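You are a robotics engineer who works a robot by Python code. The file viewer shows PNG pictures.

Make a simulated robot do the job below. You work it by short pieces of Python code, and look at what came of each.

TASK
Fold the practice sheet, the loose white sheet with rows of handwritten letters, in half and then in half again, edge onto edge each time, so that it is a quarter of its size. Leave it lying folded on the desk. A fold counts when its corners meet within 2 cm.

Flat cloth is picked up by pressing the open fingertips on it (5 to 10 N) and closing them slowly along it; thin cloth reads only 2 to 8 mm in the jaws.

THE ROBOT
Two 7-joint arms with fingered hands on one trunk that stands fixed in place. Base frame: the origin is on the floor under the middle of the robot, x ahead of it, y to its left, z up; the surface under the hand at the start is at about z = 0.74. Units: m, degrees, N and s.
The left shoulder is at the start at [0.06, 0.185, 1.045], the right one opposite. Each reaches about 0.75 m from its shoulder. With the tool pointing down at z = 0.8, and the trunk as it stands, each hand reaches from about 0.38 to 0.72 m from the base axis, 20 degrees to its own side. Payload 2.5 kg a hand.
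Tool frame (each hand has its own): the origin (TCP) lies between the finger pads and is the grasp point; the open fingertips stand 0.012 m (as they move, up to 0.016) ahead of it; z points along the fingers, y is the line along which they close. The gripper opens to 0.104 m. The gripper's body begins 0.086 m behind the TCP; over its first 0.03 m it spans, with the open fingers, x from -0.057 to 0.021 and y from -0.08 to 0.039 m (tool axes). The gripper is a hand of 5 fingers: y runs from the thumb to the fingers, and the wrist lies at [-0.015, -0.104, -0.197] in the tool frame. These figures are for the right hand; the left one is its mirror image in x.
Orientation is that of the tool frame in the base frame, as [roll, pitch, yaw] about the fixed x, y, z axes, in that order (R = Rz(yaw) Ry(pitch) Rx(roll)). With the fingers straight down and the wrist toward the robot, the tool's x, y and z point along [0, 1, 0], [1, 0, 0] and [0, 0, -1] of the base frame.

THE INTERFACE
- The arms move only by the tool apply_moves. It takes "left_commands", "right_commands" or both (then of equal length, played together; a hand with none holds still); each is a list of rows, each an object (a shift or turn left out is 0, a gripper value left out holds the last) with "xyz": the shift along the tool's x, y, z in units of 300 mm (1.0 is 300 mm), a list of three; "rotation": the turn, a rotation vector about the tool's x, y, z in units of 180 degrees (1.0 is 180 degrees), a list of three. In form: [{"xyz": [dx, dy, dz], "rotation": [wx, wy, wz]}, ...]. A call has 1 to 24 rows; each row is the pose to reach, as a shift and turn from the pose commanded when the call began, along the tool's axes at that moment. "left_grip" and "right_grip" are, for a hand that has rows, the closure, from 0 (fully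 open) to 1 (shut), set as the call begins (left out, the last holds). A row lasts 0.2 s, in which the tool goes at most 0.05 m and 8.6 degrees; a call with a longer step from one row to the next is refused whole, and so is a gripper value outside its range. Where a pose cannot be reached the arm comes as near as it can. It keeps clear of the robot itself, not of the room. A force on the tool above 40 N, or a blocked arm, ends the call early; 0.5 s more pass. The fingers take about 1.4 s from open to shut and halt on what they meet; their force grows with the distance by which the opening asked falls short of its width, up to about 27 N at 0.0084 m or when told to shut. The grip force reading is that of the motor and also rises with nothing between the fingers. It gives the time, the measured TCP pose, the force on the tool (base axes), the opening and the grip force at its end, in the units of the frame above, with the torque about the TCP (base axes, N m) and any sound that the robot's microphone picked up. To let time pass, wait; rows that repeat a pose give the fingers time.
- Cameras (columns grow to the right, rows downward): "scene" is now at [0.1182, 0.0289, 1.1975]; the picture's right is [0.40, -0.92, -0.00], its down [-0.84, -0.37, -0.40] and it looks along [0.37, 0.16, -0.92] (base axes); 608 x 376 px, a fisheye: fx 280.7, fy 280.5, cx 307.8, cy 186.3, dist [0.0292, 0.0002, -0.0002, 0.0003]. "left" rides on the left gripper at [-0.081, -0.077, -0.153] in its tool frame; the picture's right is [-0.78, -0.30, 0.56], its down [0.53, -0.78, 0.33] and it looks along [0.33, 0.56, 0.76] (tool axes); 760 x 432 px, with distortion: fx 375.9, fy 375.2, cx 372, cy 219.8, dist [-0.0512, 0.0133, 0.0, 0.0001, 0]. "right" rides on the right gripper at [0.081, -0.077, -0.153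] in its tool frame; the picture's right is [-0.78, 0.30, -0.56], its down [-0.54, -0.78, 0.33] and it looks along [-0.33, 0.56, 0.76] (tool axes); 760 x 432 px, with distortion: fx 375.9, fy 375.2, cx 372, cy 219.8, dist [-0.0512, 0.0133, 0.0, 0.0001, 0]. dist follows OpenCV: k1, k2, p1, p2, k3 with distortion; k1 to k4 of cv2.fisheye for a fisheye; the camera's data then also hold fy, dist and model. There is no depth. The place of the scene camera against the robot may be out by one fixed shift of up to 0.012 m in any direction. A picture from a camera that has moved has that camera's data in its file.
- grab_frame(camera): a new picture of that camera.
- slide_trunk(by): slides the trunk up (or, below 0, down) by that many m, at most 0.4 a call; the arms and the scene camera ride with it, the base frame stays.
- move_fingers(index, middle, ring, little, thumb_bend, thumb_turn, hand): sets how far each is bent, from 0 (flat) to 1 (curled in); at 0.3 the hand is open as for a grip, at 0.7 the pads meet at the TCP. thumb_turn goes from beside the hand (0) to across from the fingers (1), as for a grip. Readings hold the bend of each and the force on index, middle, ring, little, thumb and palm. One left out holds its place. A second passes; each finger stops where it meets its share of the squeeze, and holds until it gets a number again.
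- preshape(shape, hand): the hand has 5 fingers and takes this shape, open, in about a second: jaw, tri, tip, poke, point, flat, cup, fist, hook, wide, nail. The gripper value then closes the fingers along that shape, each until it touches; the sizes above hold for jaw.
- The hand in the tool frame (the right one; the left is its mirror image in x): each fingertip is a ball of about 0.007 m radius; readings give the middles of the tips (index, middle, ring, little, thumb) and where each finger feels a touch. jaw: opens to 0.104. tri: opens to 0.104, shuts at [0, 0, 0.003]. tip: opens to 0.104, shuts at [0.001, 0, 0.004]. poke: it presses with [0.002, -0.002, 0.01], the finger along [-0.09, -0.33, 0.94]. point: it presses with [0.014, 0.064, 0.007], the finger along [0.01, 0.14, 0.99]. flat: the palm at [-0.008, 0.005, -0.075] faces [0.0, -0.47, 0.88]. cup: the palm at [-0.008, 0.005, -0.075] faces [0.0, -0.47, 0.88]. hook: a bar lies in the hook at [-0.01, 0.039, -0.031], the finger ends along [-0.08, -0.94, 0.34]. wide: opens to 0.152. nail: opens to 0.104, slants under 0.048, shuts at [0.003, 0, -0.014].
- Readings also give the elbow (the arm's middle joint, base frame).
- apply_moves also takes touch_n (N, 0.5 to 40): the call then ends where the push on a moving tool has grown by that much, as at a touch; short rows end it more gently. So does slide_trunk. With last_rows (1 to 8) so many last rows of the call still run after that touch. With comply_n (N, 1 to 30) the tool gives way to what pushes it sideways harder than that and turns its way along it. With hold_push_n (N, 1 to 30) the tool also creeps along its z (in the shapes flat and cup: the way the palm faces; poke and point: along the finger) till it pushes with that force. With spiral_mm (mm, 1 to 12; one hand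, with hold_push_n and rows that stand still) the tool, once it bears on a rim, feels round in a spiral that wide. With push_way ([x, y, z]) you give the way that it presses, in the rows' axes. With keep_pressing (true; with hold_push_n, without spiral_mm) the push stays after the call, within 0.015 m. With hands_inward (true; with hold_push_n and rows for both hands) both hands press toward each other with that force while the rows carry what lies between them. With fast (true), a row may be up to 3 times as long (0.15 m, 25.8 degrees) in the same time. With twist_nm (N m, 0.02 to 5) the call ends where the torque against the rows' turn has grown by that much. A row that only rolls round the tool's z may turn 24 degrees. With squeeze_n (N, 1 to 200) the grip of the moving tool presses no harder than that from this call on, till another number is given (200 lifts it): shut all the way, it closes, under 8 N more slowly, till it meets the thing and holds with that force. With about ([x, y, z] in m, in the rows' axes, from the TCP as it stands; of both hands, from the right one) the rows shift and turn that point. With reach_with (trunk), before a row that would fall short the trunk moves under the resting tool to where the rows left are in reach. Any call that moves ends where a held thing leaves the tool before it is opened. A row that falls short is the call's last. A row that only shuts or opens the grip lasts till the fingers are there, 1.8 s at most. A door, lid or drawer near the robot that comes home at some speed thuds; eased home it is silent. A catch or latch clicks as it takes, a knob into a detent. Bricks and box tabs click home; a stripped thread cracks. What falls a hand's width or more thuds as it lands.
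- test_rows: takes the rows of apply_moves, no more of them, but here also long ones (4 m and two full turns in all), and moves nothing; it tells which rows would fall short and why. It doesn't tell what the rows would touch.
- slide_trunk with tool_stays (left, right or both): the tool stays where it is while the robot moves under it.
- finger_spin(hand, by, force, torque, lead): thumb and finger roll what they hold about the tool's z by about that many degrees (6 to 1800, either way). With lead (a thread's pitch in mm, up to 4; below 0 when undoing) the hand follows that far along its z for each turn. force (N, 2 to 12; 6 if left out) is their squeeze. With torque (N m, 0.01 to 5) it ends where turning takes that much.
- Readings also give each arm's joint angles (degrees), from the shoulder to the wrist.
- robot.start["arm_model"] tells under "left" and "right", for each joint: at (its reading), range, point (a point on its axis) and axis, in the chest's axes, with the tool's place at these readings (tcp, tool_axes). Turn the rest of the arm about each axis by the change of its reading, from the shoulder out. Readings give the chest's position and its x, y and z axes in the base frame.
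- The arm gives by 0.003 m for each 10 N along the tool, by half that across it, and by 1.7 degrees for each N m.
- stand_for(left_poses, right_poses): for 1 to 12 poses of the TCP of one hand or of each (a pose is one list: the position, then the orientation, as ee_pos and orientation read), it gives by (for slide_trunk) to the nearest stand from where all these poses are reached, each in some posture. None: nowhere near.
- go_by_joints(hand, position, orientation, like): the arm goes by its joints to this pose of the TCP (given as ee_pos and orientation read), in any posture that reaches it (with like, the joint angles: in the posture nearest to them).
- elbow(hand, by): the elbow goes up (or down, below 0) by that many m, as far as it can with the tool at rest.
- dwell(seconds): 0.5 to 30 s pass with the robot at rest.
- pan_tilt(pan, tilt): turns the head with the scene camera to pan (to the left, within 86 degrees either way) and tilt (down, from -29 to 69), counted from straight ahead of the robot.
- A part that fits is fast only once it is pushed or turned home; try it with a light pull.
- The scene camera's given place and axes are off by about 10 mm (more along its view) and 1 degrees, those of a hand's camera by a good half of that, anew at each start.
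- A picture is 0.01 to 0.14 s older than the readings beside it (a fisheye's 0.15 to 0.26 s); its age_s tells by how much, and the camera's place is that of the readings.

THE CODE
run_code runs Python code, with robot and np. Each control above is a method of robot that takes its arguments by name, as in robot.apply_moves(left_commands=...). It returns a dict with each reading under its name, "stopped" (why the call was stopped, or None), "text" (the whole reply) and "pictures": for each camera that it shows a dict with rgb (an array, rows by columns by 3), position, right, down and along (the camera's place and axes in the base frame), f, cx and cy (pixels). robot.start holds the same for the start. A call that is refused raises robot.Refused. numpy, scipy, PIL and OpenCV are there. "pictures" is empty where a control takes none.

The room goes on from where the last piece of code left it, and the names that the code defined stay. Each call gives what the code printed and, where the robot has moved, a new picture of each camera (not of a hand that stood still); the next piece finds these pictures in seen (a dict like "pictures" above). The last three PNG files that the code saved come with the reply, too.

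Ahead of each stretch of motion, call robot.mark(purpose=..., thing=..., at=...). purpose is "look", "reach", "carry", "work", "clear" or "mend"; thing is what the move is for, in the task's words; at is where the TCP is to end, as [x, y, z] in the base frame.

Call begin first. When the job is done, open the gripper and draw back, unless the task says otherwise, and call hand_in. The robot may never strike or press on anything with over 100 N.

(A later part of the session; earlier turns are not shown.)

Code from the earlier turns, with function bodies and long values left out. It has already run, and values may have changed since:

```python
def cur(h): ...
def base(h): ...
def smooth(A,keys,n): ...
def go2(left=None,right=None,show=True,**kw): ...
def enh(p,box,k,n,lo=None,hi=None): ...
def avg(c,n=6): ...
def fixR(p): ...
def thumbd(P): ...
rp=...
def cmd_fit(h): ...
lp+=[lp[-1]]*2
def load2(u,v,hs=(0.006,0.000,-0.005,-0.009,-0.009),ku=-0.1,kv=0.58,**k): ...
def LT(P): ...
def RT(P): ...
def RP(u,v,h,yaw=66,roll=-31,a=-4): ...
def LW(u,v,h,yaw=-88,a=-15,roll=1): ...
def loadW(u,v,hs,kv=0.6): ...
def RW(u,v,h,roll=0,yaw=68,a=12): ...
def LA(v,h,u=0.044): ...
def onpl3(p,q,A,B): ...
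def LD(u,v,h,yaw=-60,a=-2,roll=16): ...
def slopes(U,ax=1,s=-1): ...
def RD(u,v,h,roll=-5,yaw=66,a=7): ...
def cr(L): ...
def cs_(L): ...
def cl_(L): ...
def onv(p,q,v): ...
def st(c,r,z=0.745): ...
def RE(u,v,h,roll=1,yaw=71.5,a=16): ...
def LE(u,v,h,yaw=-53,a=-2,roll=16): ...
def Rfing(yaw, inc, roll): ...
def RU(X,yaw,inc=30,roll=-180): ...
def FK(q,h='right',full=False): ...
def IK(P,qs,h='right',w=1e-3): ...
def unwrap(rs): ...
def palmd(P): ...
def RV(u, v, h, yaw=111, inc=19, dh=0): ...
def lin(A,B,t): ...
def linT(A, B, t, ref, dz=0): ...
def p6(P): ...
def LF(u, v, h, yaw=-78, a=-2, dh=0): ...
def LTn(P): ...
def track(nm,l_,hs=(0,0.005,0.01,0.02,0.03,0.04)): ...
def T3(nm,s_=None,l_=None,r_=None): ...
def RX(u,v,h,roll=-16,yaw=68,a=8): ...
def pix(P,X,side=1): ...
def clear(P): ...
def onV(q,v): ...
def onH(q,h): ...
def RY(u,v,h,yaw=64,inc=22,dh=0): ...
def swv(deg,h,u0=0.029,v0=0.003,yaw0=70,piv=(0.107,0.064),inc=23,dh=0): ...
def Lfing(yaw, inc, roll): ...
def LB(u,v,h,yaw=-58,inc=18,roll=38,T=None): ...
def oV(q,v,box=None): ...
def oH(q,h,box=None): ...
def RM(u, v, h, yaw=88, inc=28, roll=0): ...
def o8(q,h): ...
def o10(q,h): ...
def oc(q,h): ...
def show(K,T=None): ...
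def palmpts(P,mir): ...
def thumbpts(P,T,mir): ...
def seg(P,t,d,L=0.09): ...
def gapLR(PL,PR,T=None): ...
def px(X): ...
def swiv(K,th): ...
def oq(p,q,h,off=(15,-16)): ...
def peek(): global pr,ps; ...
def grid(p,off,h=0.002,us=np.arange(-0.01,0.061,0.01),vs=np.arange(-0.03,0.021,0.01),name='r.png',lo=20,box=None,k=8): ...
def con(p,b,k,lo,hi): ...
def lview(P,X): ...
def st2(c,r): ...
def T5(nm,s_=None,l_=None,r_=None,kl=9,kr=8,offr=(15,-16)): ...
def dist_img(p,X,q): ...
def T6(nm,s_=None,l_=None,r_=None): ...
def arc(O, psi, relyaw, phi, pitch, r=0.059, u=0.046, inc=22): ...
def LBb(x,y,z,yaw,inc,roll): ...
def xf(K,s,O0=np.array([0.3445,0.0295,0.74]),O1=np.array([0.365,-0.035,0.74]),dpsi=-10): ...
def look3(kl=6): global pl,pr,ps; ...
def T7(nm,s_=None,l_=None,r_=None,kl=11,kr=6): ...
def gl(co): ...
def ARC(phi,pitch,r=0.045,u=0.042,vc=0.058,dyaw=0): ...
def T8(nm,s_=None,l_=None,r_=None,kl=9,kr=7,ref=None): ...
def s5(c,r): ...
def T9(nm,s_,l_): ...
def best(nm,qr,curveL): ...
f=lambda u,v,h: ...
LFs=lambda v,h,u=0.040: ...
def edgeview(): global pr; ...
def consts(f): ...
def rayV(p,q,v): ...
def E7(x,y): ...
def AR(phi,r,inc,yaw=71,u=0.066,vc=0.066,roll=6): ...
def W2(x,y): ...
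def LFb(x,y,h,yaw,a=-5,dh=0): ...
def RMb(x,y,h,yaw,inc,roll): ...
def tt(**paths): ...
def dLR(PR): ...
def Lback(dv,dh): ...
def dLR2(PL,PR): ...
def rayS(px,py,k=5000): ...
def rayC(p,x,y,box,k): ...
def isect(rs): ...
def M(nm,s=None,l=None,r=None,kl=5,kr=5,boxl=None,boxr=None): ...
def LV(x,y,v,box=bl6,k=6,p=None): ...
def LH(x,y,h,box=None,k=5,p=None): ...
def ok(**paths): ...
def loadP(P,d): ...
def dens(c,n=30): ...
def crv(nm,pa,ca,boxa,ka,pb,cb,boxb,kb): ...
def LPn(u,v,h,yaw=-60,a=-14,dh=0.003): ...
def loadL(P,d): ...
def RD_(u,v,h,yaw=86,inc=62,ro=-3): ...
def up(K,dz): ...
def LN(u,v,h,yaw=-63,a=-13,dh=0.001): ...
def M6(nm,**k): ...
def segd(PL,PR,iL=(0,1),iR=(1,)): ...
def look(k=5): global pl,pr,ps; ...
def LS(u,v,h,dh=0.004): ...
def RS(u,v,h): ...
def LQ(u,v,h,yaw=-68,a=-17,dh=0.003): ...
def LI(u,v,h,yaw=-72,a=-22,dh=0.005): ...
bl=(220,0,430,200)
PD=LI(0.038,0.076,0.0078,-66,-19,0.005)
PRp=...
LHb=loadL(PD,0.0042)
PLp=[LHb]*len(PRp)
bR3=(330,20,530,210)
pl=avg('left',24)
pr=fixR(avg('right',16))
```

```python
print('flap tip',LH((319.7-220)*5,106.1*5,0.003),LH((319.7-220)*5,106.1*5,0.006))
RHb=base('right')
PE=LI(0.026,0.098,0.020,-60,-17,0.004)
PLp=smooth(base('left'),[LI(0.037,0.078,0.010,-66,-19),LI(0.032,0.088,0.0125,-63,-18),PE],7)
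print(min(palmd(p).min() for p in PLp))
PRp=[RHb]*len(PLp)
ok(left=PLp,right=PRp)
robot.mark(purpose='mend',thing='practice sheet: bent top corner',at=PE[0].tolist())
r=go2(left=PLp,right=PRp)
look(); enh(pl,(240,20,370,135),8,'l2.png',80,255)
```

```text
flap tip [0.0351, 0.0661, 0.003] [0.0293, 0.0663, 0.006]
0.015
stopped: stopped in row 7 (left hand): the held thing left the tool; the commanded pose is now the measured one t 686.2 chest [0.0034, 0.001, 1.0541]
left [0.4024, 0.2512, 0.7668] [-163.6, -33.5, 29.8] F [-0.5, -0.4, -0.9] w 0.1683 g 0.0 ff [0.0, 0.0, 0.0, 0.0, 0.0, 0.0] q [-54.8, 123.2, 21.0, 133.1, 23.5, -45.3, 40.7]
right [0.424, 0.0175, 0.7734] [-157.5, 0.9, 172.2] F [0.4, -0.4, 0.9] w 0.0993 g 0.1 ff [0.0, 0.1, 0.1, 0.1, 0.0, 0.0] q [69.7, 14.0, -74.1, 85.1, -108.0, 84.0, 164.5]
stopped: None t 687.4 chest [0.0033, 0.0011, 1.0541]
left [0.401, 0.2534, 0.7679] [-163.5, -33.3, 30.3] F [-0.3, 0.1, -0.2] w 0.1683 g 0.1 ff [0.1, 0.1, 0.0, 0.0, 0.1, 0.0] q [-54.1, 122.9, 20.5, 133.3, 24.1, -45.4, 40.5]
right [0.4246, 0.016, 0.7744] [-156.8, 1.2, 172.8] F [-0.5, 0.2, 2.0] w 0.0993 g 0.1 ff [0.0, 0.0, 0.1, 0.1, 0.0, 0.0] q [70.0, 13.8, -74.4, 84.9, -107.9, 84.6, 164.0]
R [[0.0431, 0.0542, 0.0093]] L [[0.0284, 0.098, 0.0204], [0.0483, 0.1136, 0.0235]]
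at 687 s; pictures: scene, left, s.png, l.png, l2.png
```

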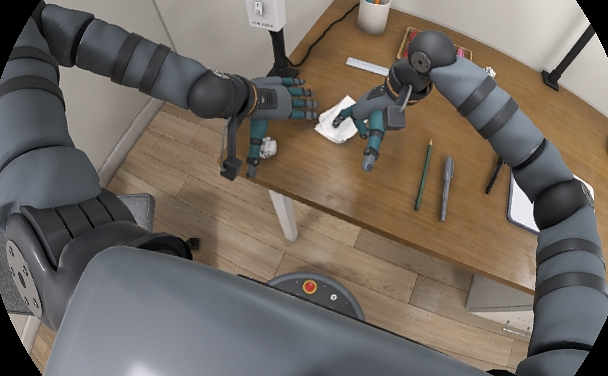

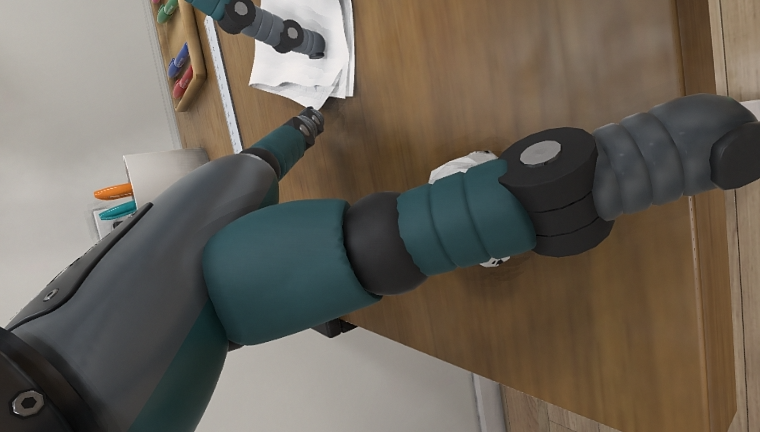

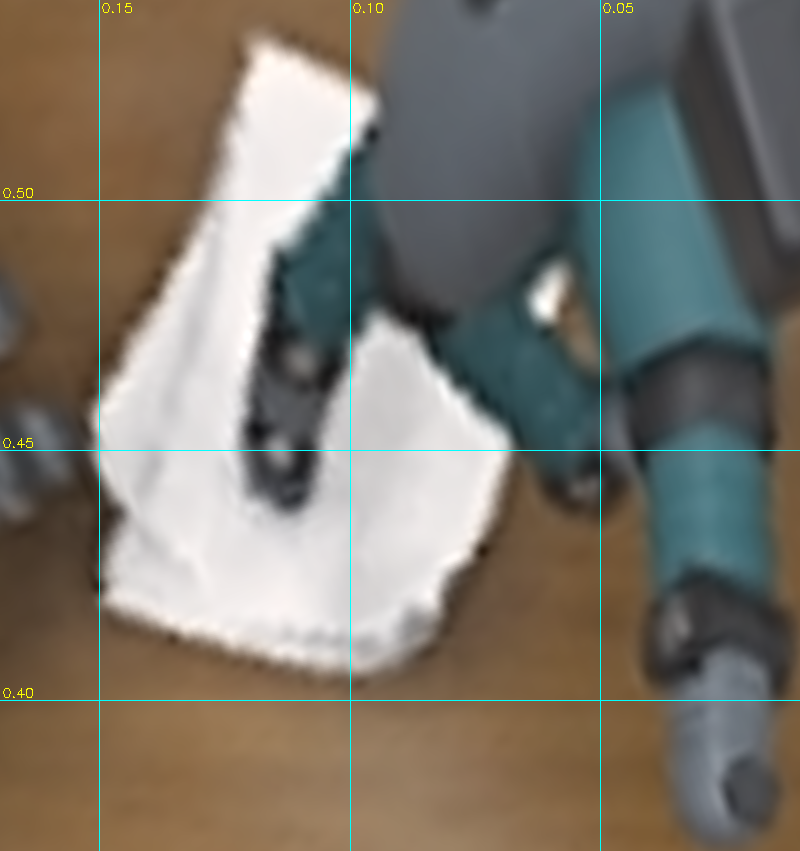

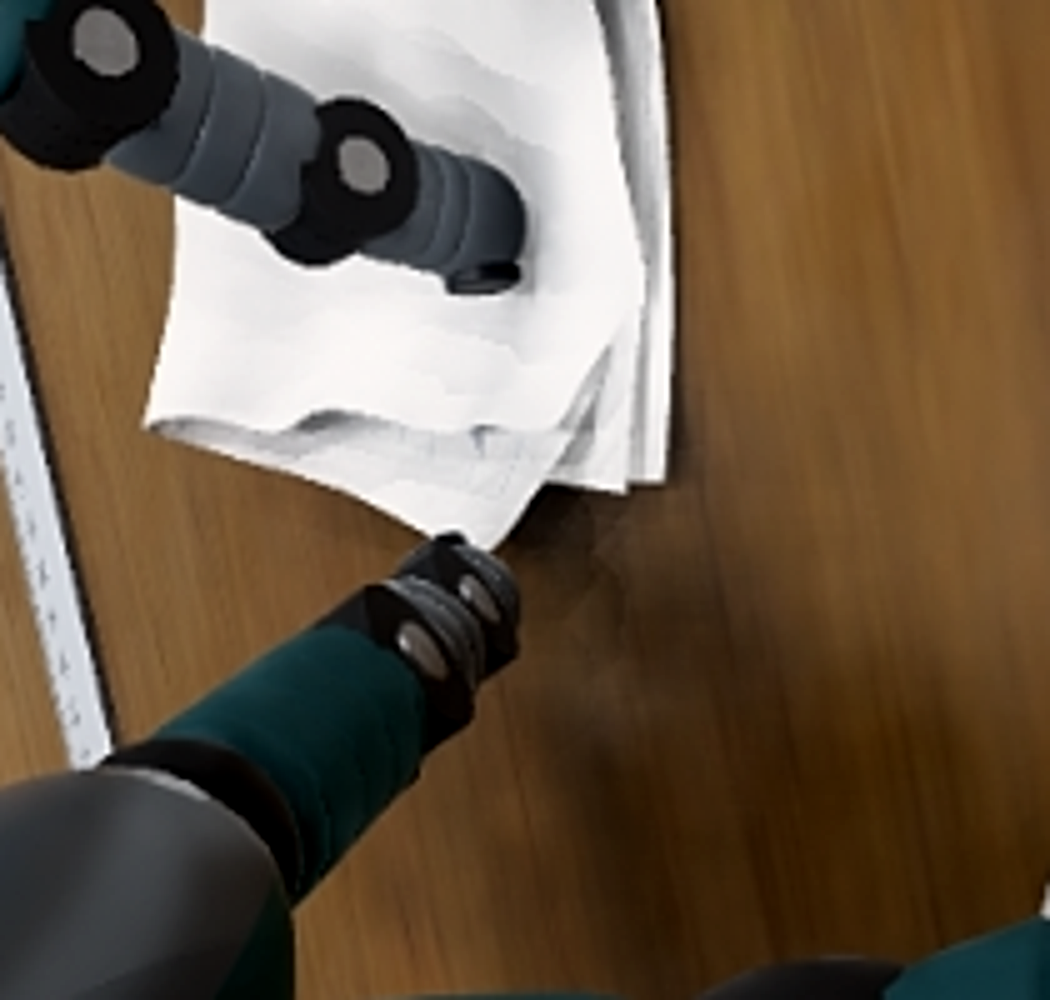

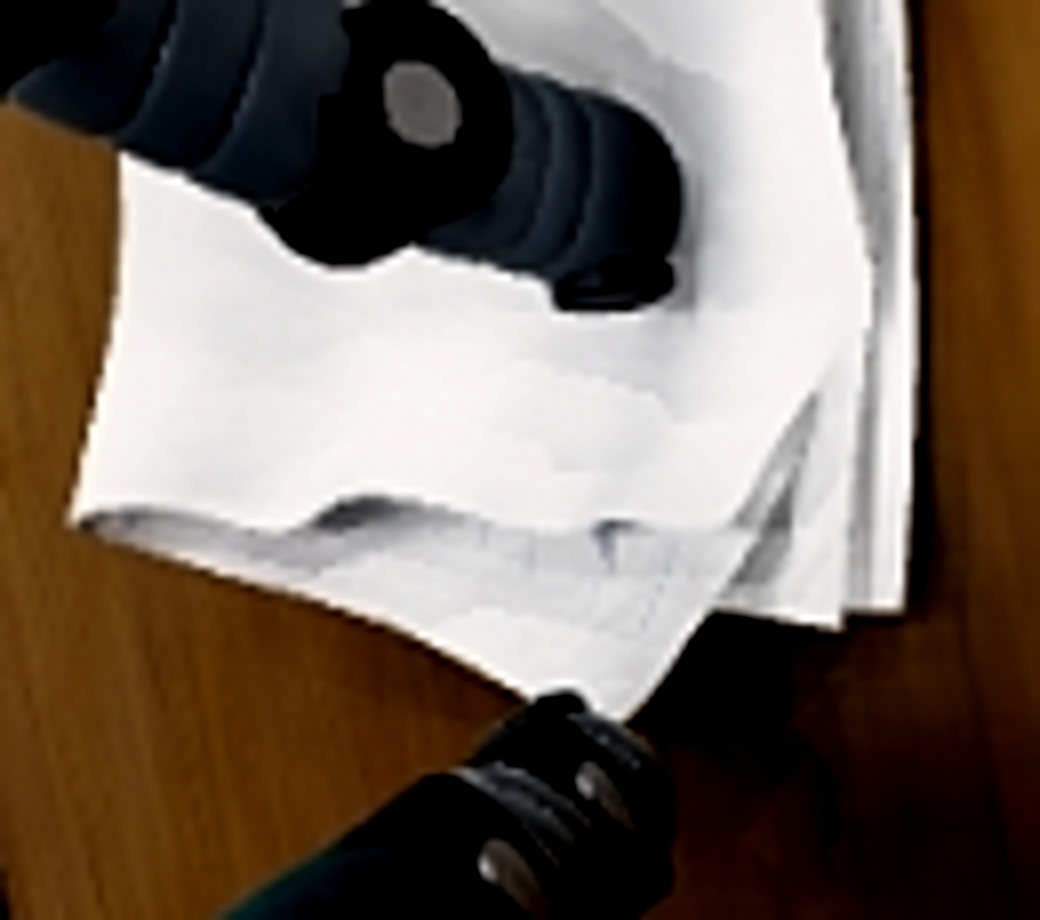

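```python
bR3=(370,60,520,200)
enh(pr,bR3,7,'r.png',120,255)
enh(pl,(300,30,370,120),11,'l2.png',150,255)
```

```text
at 687 s; pictures: r.png, l2.png
```

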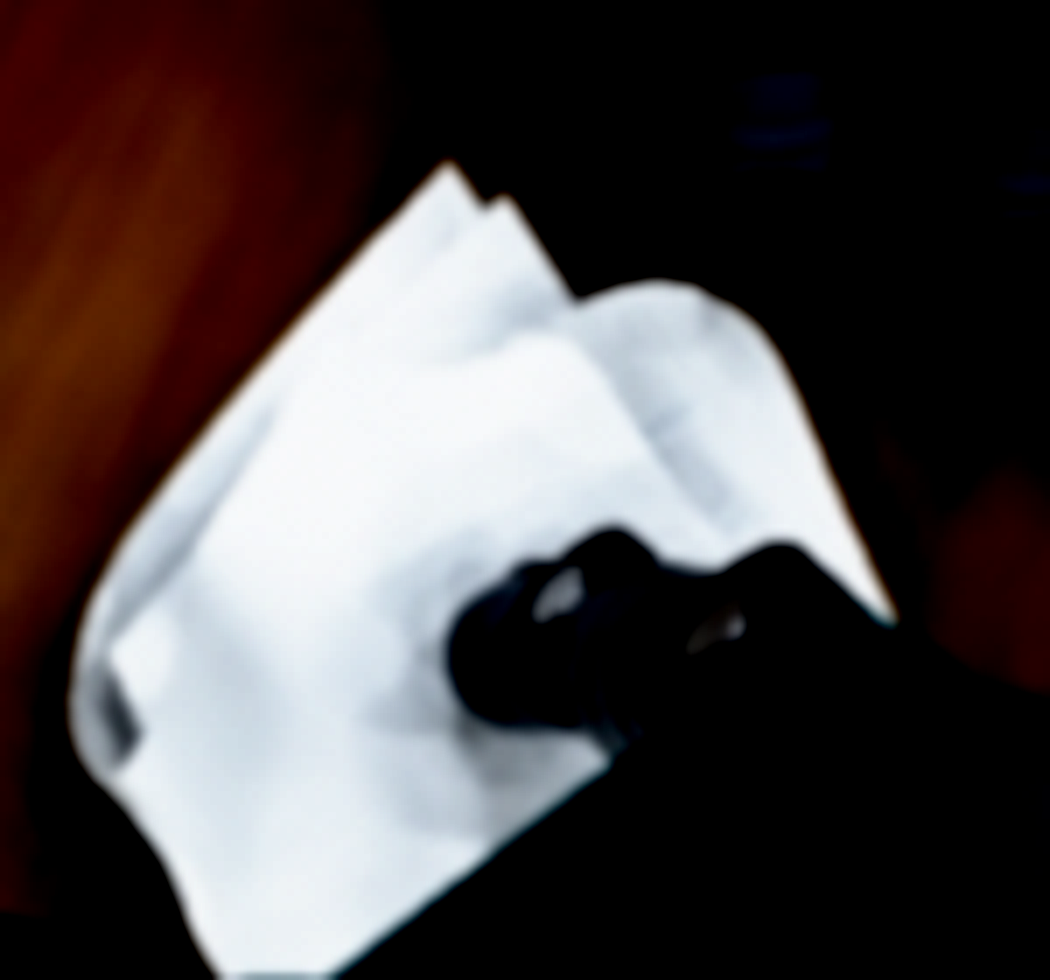

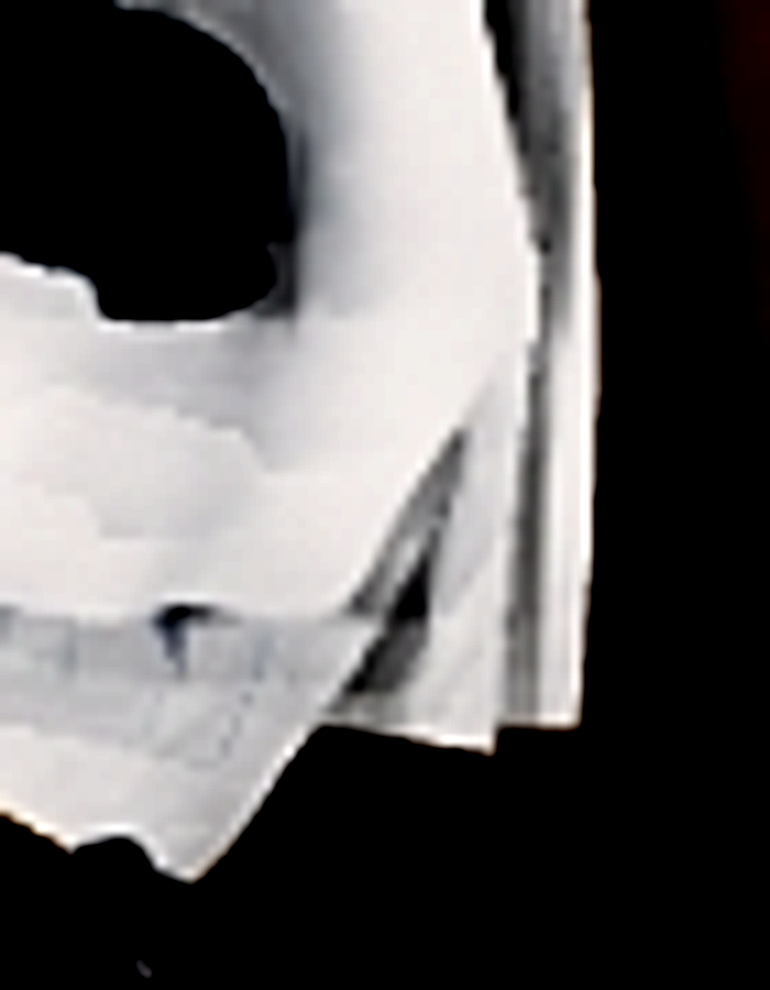

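```python
def M7(nm,**k): return M(nm,kr=7,**k)
M7('LR',l=(665,482),r=(449,160))
M7('UR',l=(627,493),r=(507,196))
M7('LLc',l=(556,428),r=(555,333))
M7('LLk',l=(643,290),r=(330,365))
M7('UL',l=(490,552),r=(720,295))
M7('CL',l=(143,428),s=(258,33))
crv('LL near',pl,[(620,330),(590,375),(565,415),(643,270),(625,180),(607,80)],bl,5,pr,[(560,333),(500,342),(460,360),(380,362),(320,365),(275,410),(195,545),(110,650)],bR3,7)
crv('LL open',pl,[(520,430),(480,426),(440,430),(400,422)],bl,5,pr,[(560,333),(600,370),(650,450),(700,510),(740,550)],bR3,7)
crv('UL near',pl,[(545,482),(520,520),(500,545)],bl,5,pr,[(580,300),(620,285),(680,282),(740,305)],bR3,7)
crv('UL open',pl,[(430,535),(380,507),(330,485)],bl,5,pr,[(740,305),(780,355),(830,470),(895,620)],bR3,7)
```

```text
LR [0.0082, 0.0833, 0.006] [0.0012, 0.0012]
UR [0.014, 0.0844, 0.0073] [0.0013, 0.0013]
LLc [0.0247, 0.077, 0.0097] [0.0012, 0.0012]
LLk [0.0126, 0.0625, 0.0039] [0.0001, 0.0001]
UL [0.0337, 0.0902, 0.0141] [0.0008, 0.0008]
CL [0.1058, 0.0713, 0.0282] [0.0011, 0.0011]
LL near [[0.0161, 0.0663, 0.0048, 0.0], [0.0205, 0.0707, 0.0063, 0.0], [0.0228, 0.0748, 0.0085, 0.0001], [0.0118, 0.0605, 0.0042, 0.0], [0.0111, 0.0517, 0.0063, 0.0], [0.012, 0.042, 0.0074, 0.0]]
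LL open [[0.0253, 0.0763, 0.013, 0.0], [0.0327, 0.0755, 0.0141, 0.0], [0.0452, 0.0754, 0.013, 0.0], [0.05, 0.0741, 0.0157, 0.0002]]
UL near [[0.0252, 0.0821, 0.0103, 0.0001], [0.0277, 0.0861, 0.0125, 0.0], [0.0304, 0.0889, 0.0138, 0.0]]
UL open [[0.0366, 0.0875, 0.0196, 0.0], [0.0503, 0.0841, 0.0193, 0.0], [0.066, 0.0808, 0.0182, 0.0007]]
at 687 s; pictures: none, as the robot has not moved
```

```python
PF=LI(0.095,0.061,0.0082,-73,-19,0.004)
keys=[LI(0.050,0.092,0.040,-65,-18,0.004),LI(0.084,0.068,0.044,-71,-19,0.004),LI(0.093,0.061,0.024,-73,-19,0.004)]
PLp=smooth(base('left'),keys,11)+[LI(0.0945,0.061,0.015,-73,-19,0.004),PF,loadL(PF,0.002),loadL(PF,0.0045),loadL(PF,0.0045)]
RHb=RS(0.044,0.053,0.0045); PRp=[RHb]*len(PLp)
print(min(palmd(p).min() for p in PLp),min(min(d[0] for d in segd(a,cur('right'))) for a in PLp), segd(PF,RS(0.058,0.056,0.008)))
ok(left=PLp,right=PRp)
assert min(palmd(p).min() for p in PLp)>=0.011
robot.mark(purpose='reach',thing='practice sheet: anchor at the first fold',at=PF[0].tolist())
r=go2(left=PLp,right=PRp)
bl=(260,0,470,200); bR3=(350,40,550,230)
look()
```

```text
0.006 0.04 [(np.float64(0.0282), 24, 4), (np.float64(0.0518), 36, 6)]
Traceback (most recent call last):
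  File "code528", line 7, in <module>
    assert min(palmd(p).min() for p in PLp)>=0.011
           ^^^^^^^^^^^^^^^^^^^^^^^^^^^^^^^^^^^^^^^
AssertionError
at 687 s; pictures: scene
```

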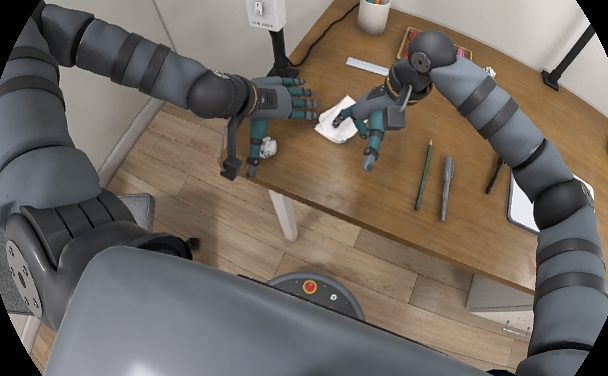

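```python
Y,A_=-68,-19
PF=LI(0.095,0.061,0.0082,Y,A_,0.004)
keys=[LI(0.050,0.092,0.040,-63,-18,0.004),LI(0.084,0.068,0.044,-67,-19,0.004),LI(0.093,0.061,0.024,Y,A_,0.004)]
PLp=smooth(base('left'),keys,11)+[LI(0.0945,0.061,0.015,Y,A_,0.004),PF,loadL(PF,0.002),loadL(PF,0.0045),loadL(PF,0.0045)]
PRp=[RHb]*len(PLp)
print(min(palmd(p).min() for p in PLp),min(min(d[0] for d in segd(a,cur('right'))) for a in PLp), segd(PF,RS(0.058,0.056,0.008)))
ok(left=PLp,right=PRp)
assert min(palmd(p).min() for p in PLp)>=0.011
robot.mark(purpose='reach',thing='practice sheet: anchor at the first fold',at=PF[0].tolist())
r=go2(left=PLp,right=PRp)
bl=(260,0,470,200); bR3=(350,40,550,230)
look()
```

```text
0.02 0.038 [(np.float64(0.0267), 28, 6), (np.float64(0.0503), 38, 6)]
stopped: None t 690.7 chest [0.0033, 0.0005, 1.0542]
left [0.4667, 0.2067, 0.7571] [-161.8, -33.6, 22.5] F [0.7, -0.4, 1.7] w 0.1693 g 0.1 ff [0.0, 0.1, 0.0, 0.0, 0.0, 0.0] q [-63.7, 139.7, 30.0, 117.2, 31.3, -36.8, 39.5]
right [0.4247, 0.0164, 0.774] [-156.9, 1.2, 172.8] F [-0.6, 0.3, 3.2] w 0.0993 g 0.1 ff [0.1, 0.1, 0.0, 0.0, 0.0, 0.0] q [69.9, 13.7, -74.4, 84.8, -108.0, 84.4, 164.0]
R [[0.0431, 0.0546, 0.009]] L [[0.0944, 0.0609, 0.0072], [0.1154, 0.0739, 0.0095]]
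at 691 s; pictures: scene, left, r.png, s.png, l.png
```

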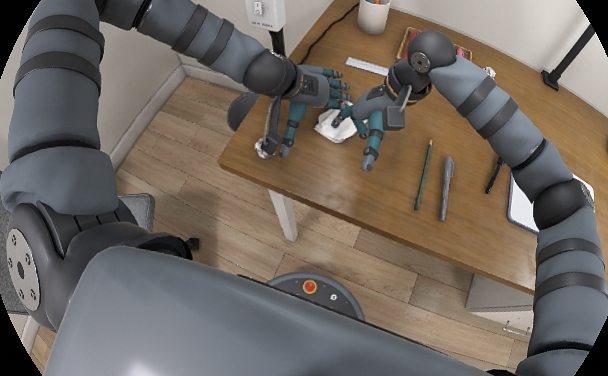

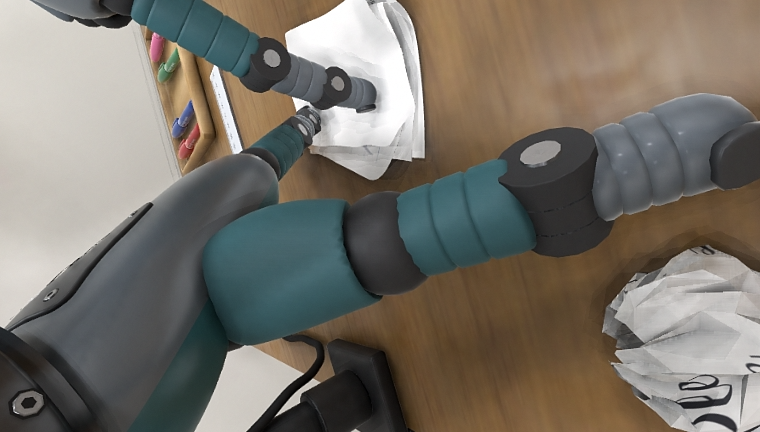

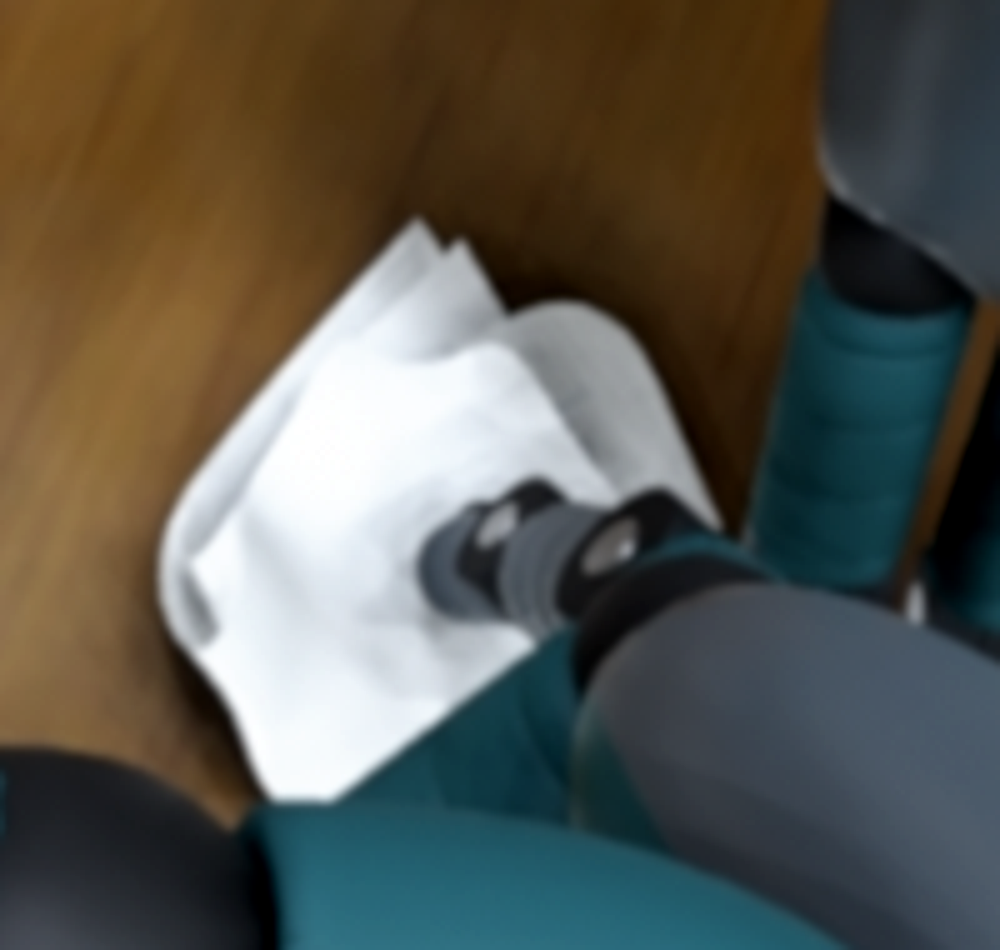

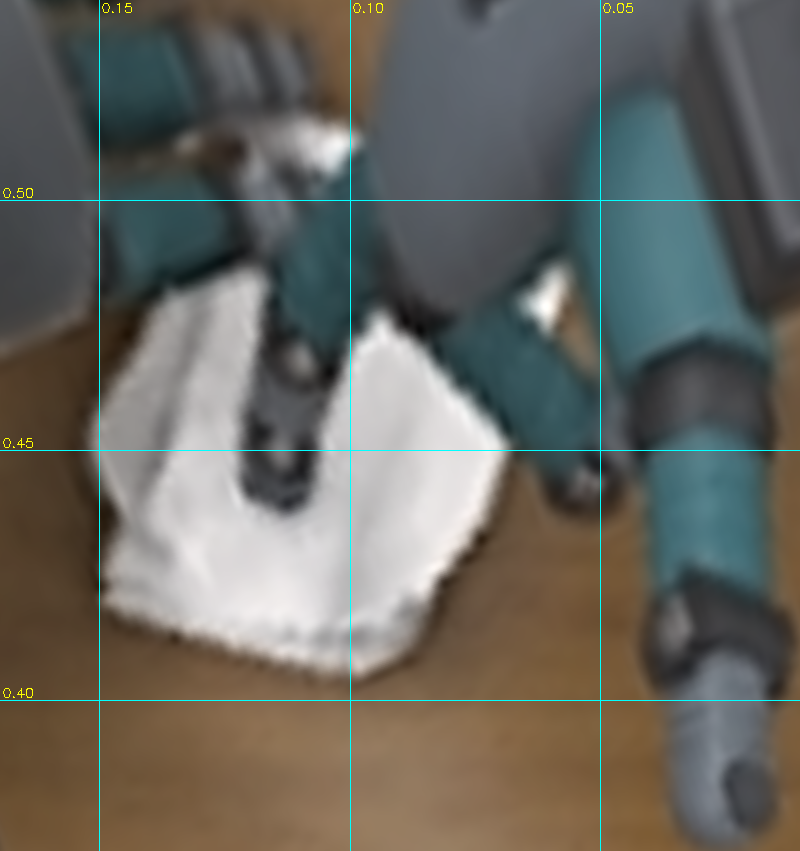

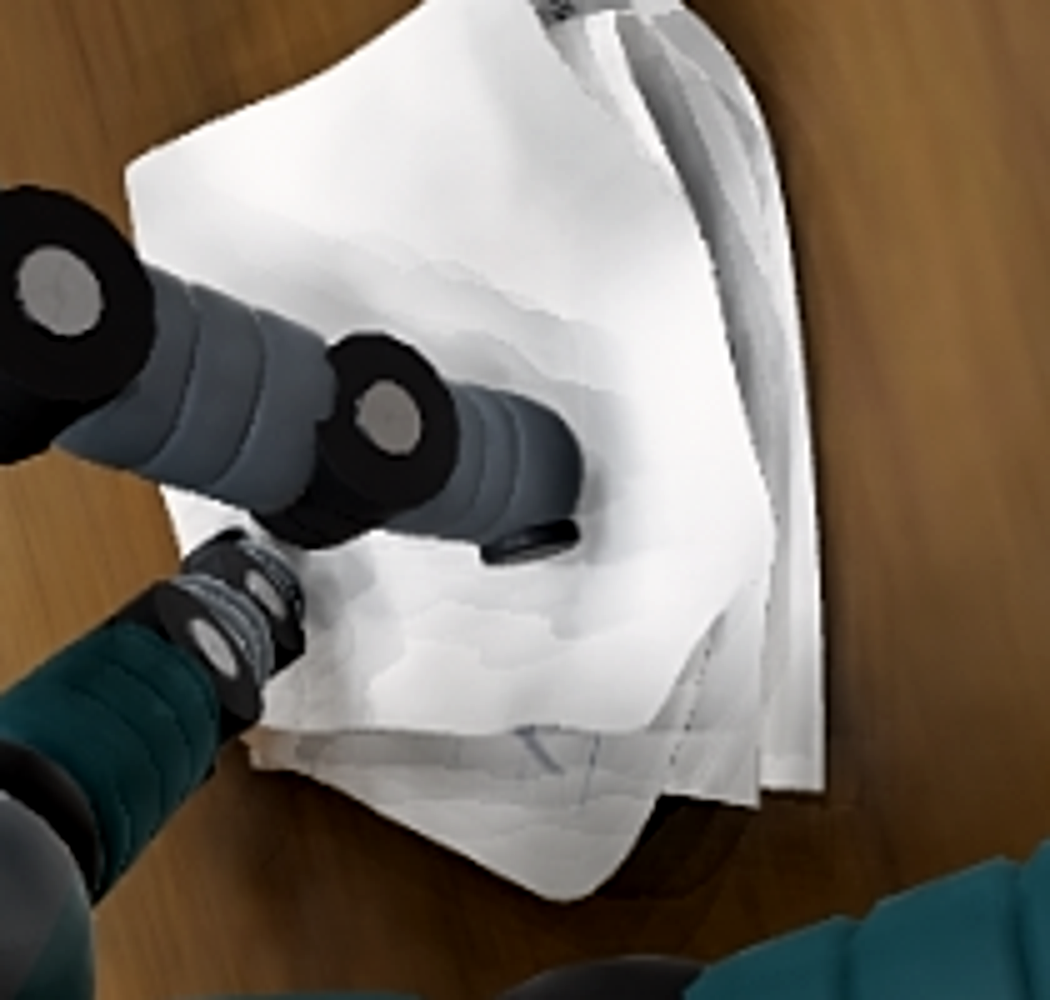

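```python
def rec():
    return dict(LR=M('LR',l=lp['LR'],r=rp['LR']),UR=M('UR',l=lp['UR'],r=rp['UR']))
M('LR',l=(825,792),r=(419,215));M('UR',l=(759,807),r=(463,238));M('LLc',l=(645,728),r=(498,342));M('LLk',l=(773,530),r=(335,345));M('UL',l=(590,892),r=(590,303))
LHb=loadL(PF,0.0058)
PRp=[RS(0.044+0.012*s,0.053+0.0015*s,0.0047) for s in (0,0.15,0.3,0.5,0.7,0.87,1,1)]
PLp=[LHb]*len(PRp)
ok(left=PLp,right=PRp)
robot.mark(purpose='work',thing='practice sheet: slide the top layer onto the others',at=PRp[-1][0].tolist())
r=go2(left=PLp,right=PRp)
look()
```

```text
LR [0.0104, 0.086, 0.0028] [0.0018, 0.0018]
UR [0.0161, 0.0868, 0.0051] [0.0018, 0.0018]
LLc [0.0277, 0.0793, 0.007] [0.0017, 0.0017]
LLk [0.0126, 0.0642, 0.0031] [0.0013, 0.0013]
UL [0.0342, 0.0931, 0.0094] [0.0008, 0.0008]
stopped: None t 692.4 chest [0.0031, 0.0006, 1.0542]
left [0.4696, 0.2058, 0.7569] [-162.0, -33.7, 22.6] F [0.9, -1.2, 3.1] w 0.169 g 0.0 ff [0.1, 0.0, 0.0, 0.0, 0.1, 0.1] q [-64.0, 139.6, 30.1, 117.0, 31.1, -36.6, 39.5]
right [0.4358, 0.0149, 0.7736] [-156.9, 1.0, 173.2] F [-1.0, 0.3, 3.4] w 0.0993 g 0.1 ff [0.0, 0.0, 0.0, 0.0, 0.0, 0.1] q [70.6, 12.7, -74.1, 81.0, -107.2, 84.2, 161.0]
R [[0.0508, 0.0555, 0.0084]] L [[0.0975, 0.0604, 0.0086], [0.119, 0.0751, 0.0107]]
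at 692 s; pictures: scene, right, r.png, s.png, l.png
```

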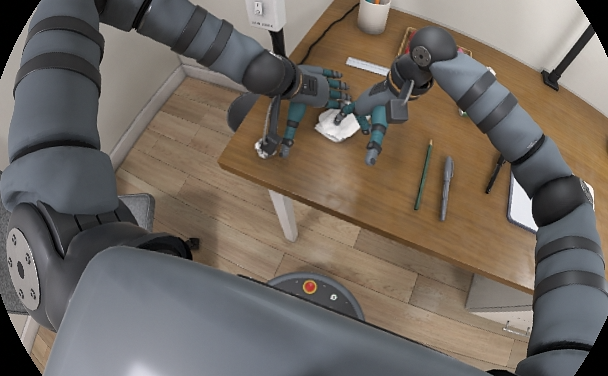

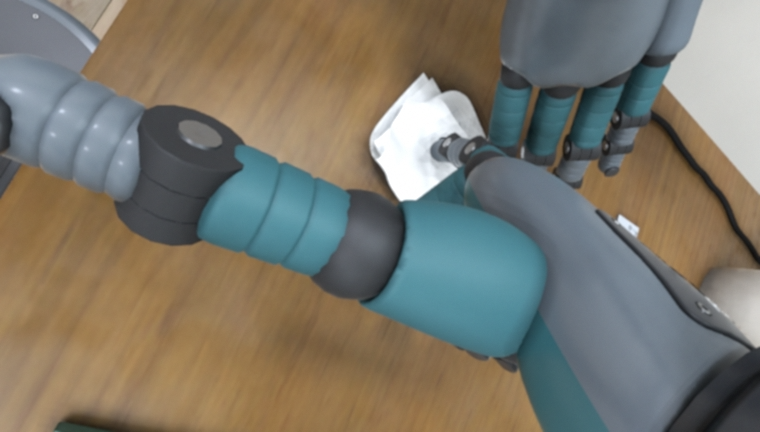

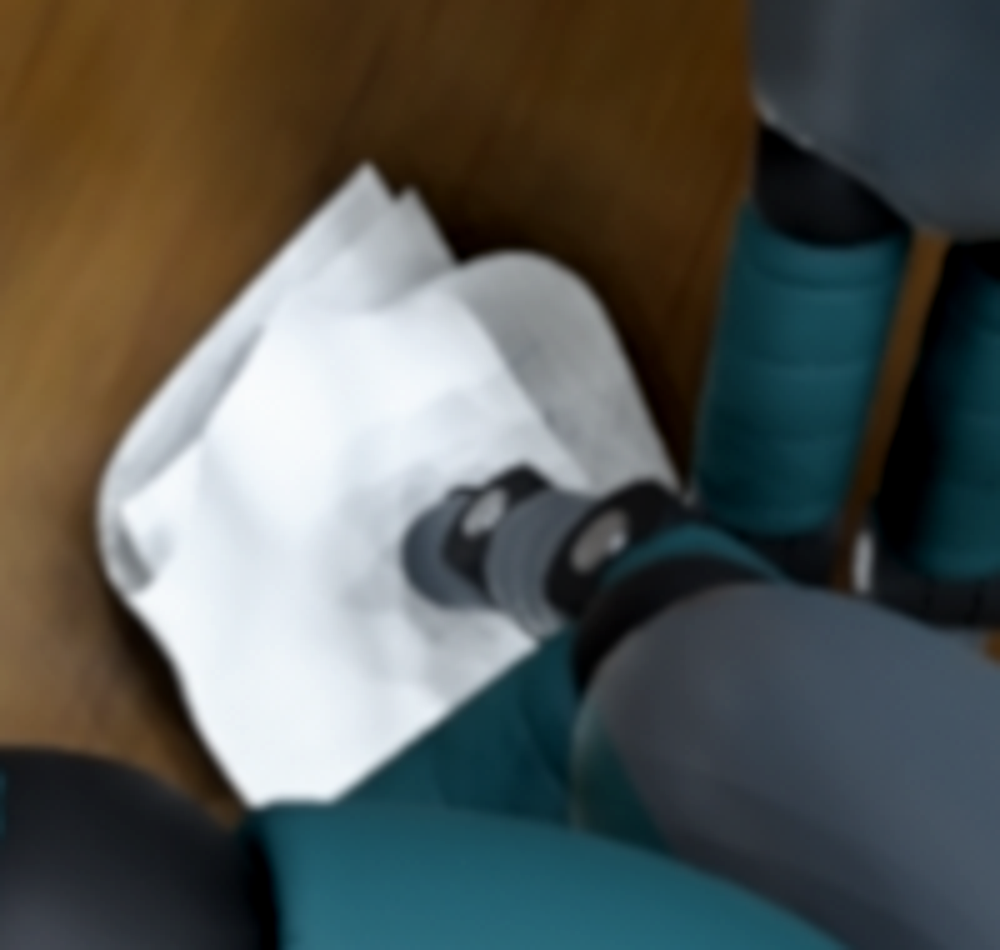

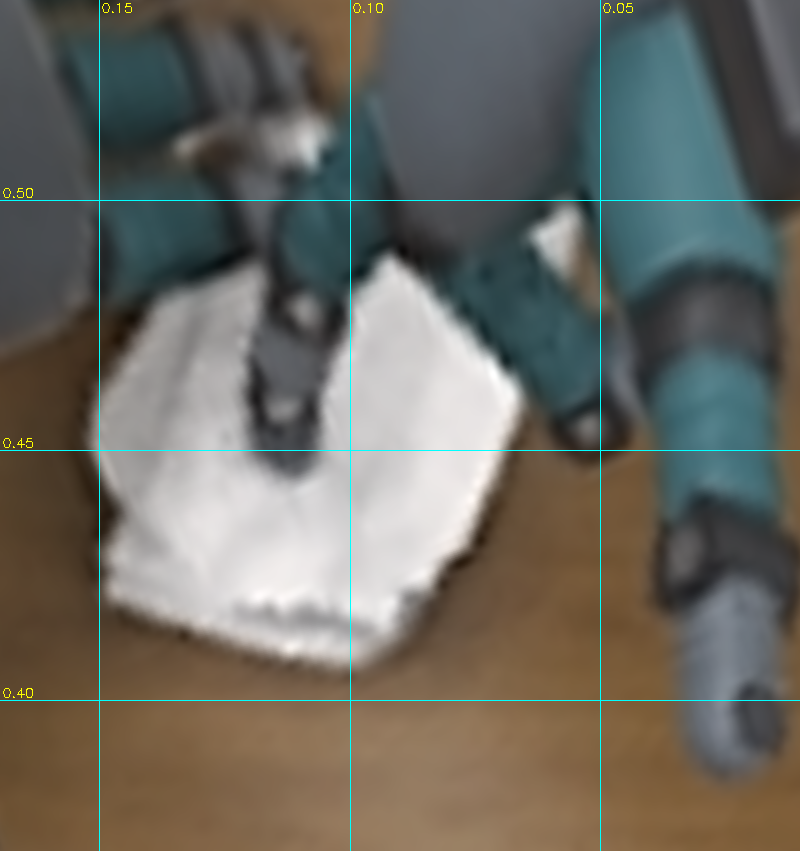

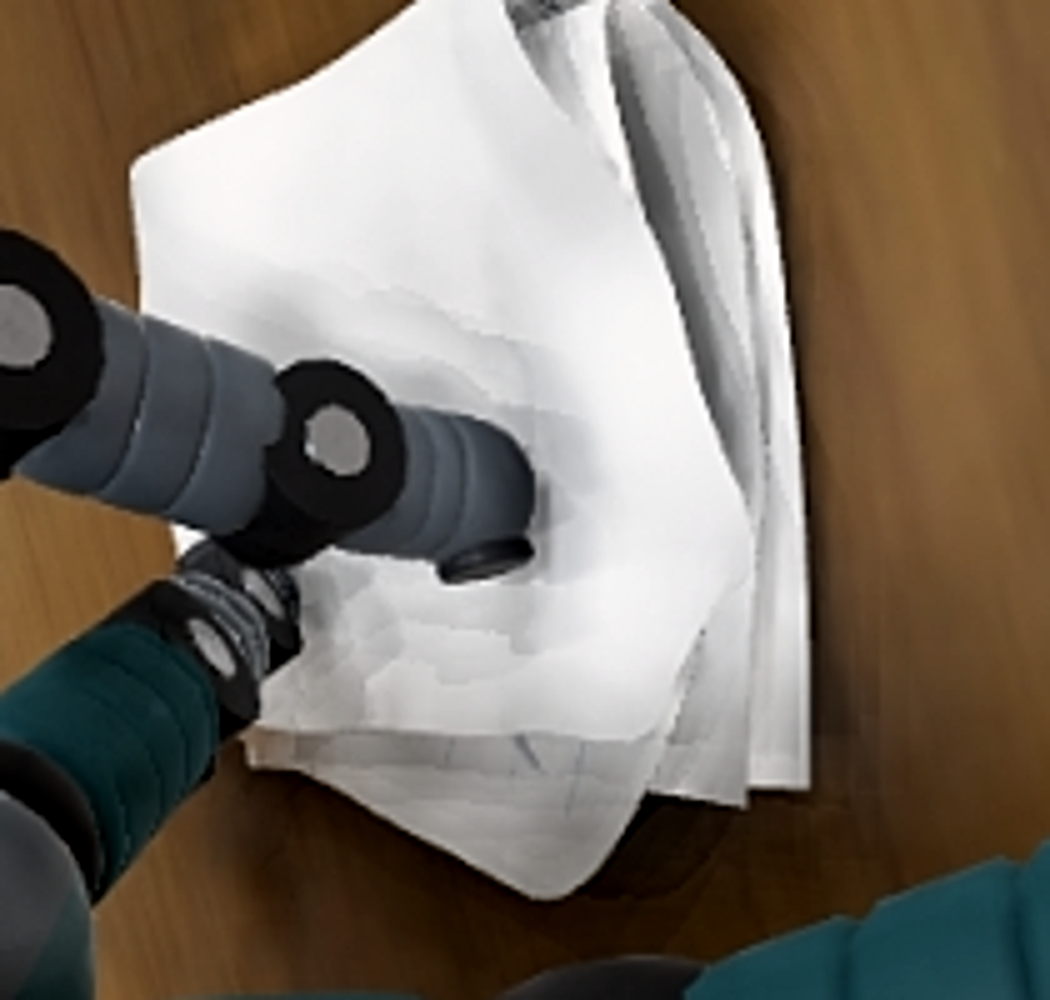

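```python
PR1=smooth(base('right'),[RS(0.052,0.051,0.018),RS(0.066,0.032,0.034),RS(0.088,0.020,0.020)],8)+[RS(0.090,0.020,0.011),RS(0.090,0.020,0.007),RS(0.090,0.020,0.0045),RS(0.090,0.020,0.0045)]
PH=LI(0.050,0.094,0.036,-70,-20,0.004)
PL2=smooth(LHb,[LI(0.094,0.066,0.018,-68,-19,0.004),LI(0.080,0.086,0.036,-69,-19.5,0.004),PH],9)
PLp=[LHb]*(len(PR1)-1)+PL2; PRp=PR1+[PR1[-1]]*(len(PLp)-len(PR1))
print(len(PLp),min(palmd(p).min() for p in PLp),min(min(d[0] for d in segd(a,b)) for a,b in zip(PLp,PRp)))
ok(left=PLp,right=PRp)
assert min(palmd(p).min() for p in PLp)>=0.011
robot.mark(purpose='mend',thing='practice sheet: pin its closed corner so the pocket opens',at=PRp[-1][0].tolist())
r=go2(left=PLp,right=PRp)
bl=(230,0,440,200); bR3=(330,0,530,190)
look()
```

```text
20 0.019 0.0302
stopped: stopped in row 15 (left hand): the held thing left the tool; the commanded pose is now the measured one t 695.7 chest [0.0038, 0.0005, 1.0531]
left [0.4675, 0.2102, 0.7688] [-161.2, -33.7, 21.9] F [0.0, -0.3, -0.3] w 0.1683 g 0.1 ff [0.0, 0.0, 0.1, 0.0, 0.0, 0.1] q [-60.3, 139.9, 28.5, 118.3, 34.3, -36.2, 37.8]
right [0.4605, -0.0274, 0.7736] [-157.0, 1.1, 172.9] F [0.5, -1.1, 2.3] w 0.0993 g 0.0 ff [0.0, 0.0, 0.0, 0.1, 0.1, 0.0] q [70.7, 17.8, -72.3, 78.6, -105.3, 83.9, 153.7]
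stopped: None t 697.8 chest [0.0037, -0.0001, 1.0541]
left [0.4361, 0.2489, 0.7891] [-160.3, -34.1, 20.4] F [-0.5, -0.3, -0.6] w 0.1683 g 0.2 ff [0.0, 0.0, 0.1, 0.0, 0.0, 0.1] q [-48.4, 130.6, 18.7, 126.5, 33.7, -34.3, 30.9]
right [0.461, -0.0268, 0.7729] [-157.2, 1.1, 172.7] F [0.4, -0.8, 3.4] w 0.0993 g 0.0 ff [0.0, 0.1, 0.1, 0.1, 0.0, 0.0] q [70.6, 17.8, -72.3, 78.6, -105.3, 83.7, 153.7]
R [[0.0891, 0.0202, 0.0081]] L [[0.0507, 0.0941, 0.037], [0.0735, 0.1064, 0.0406]]
at 698 s; pictures: scene, right, left, r.png, s.png, l.png
```

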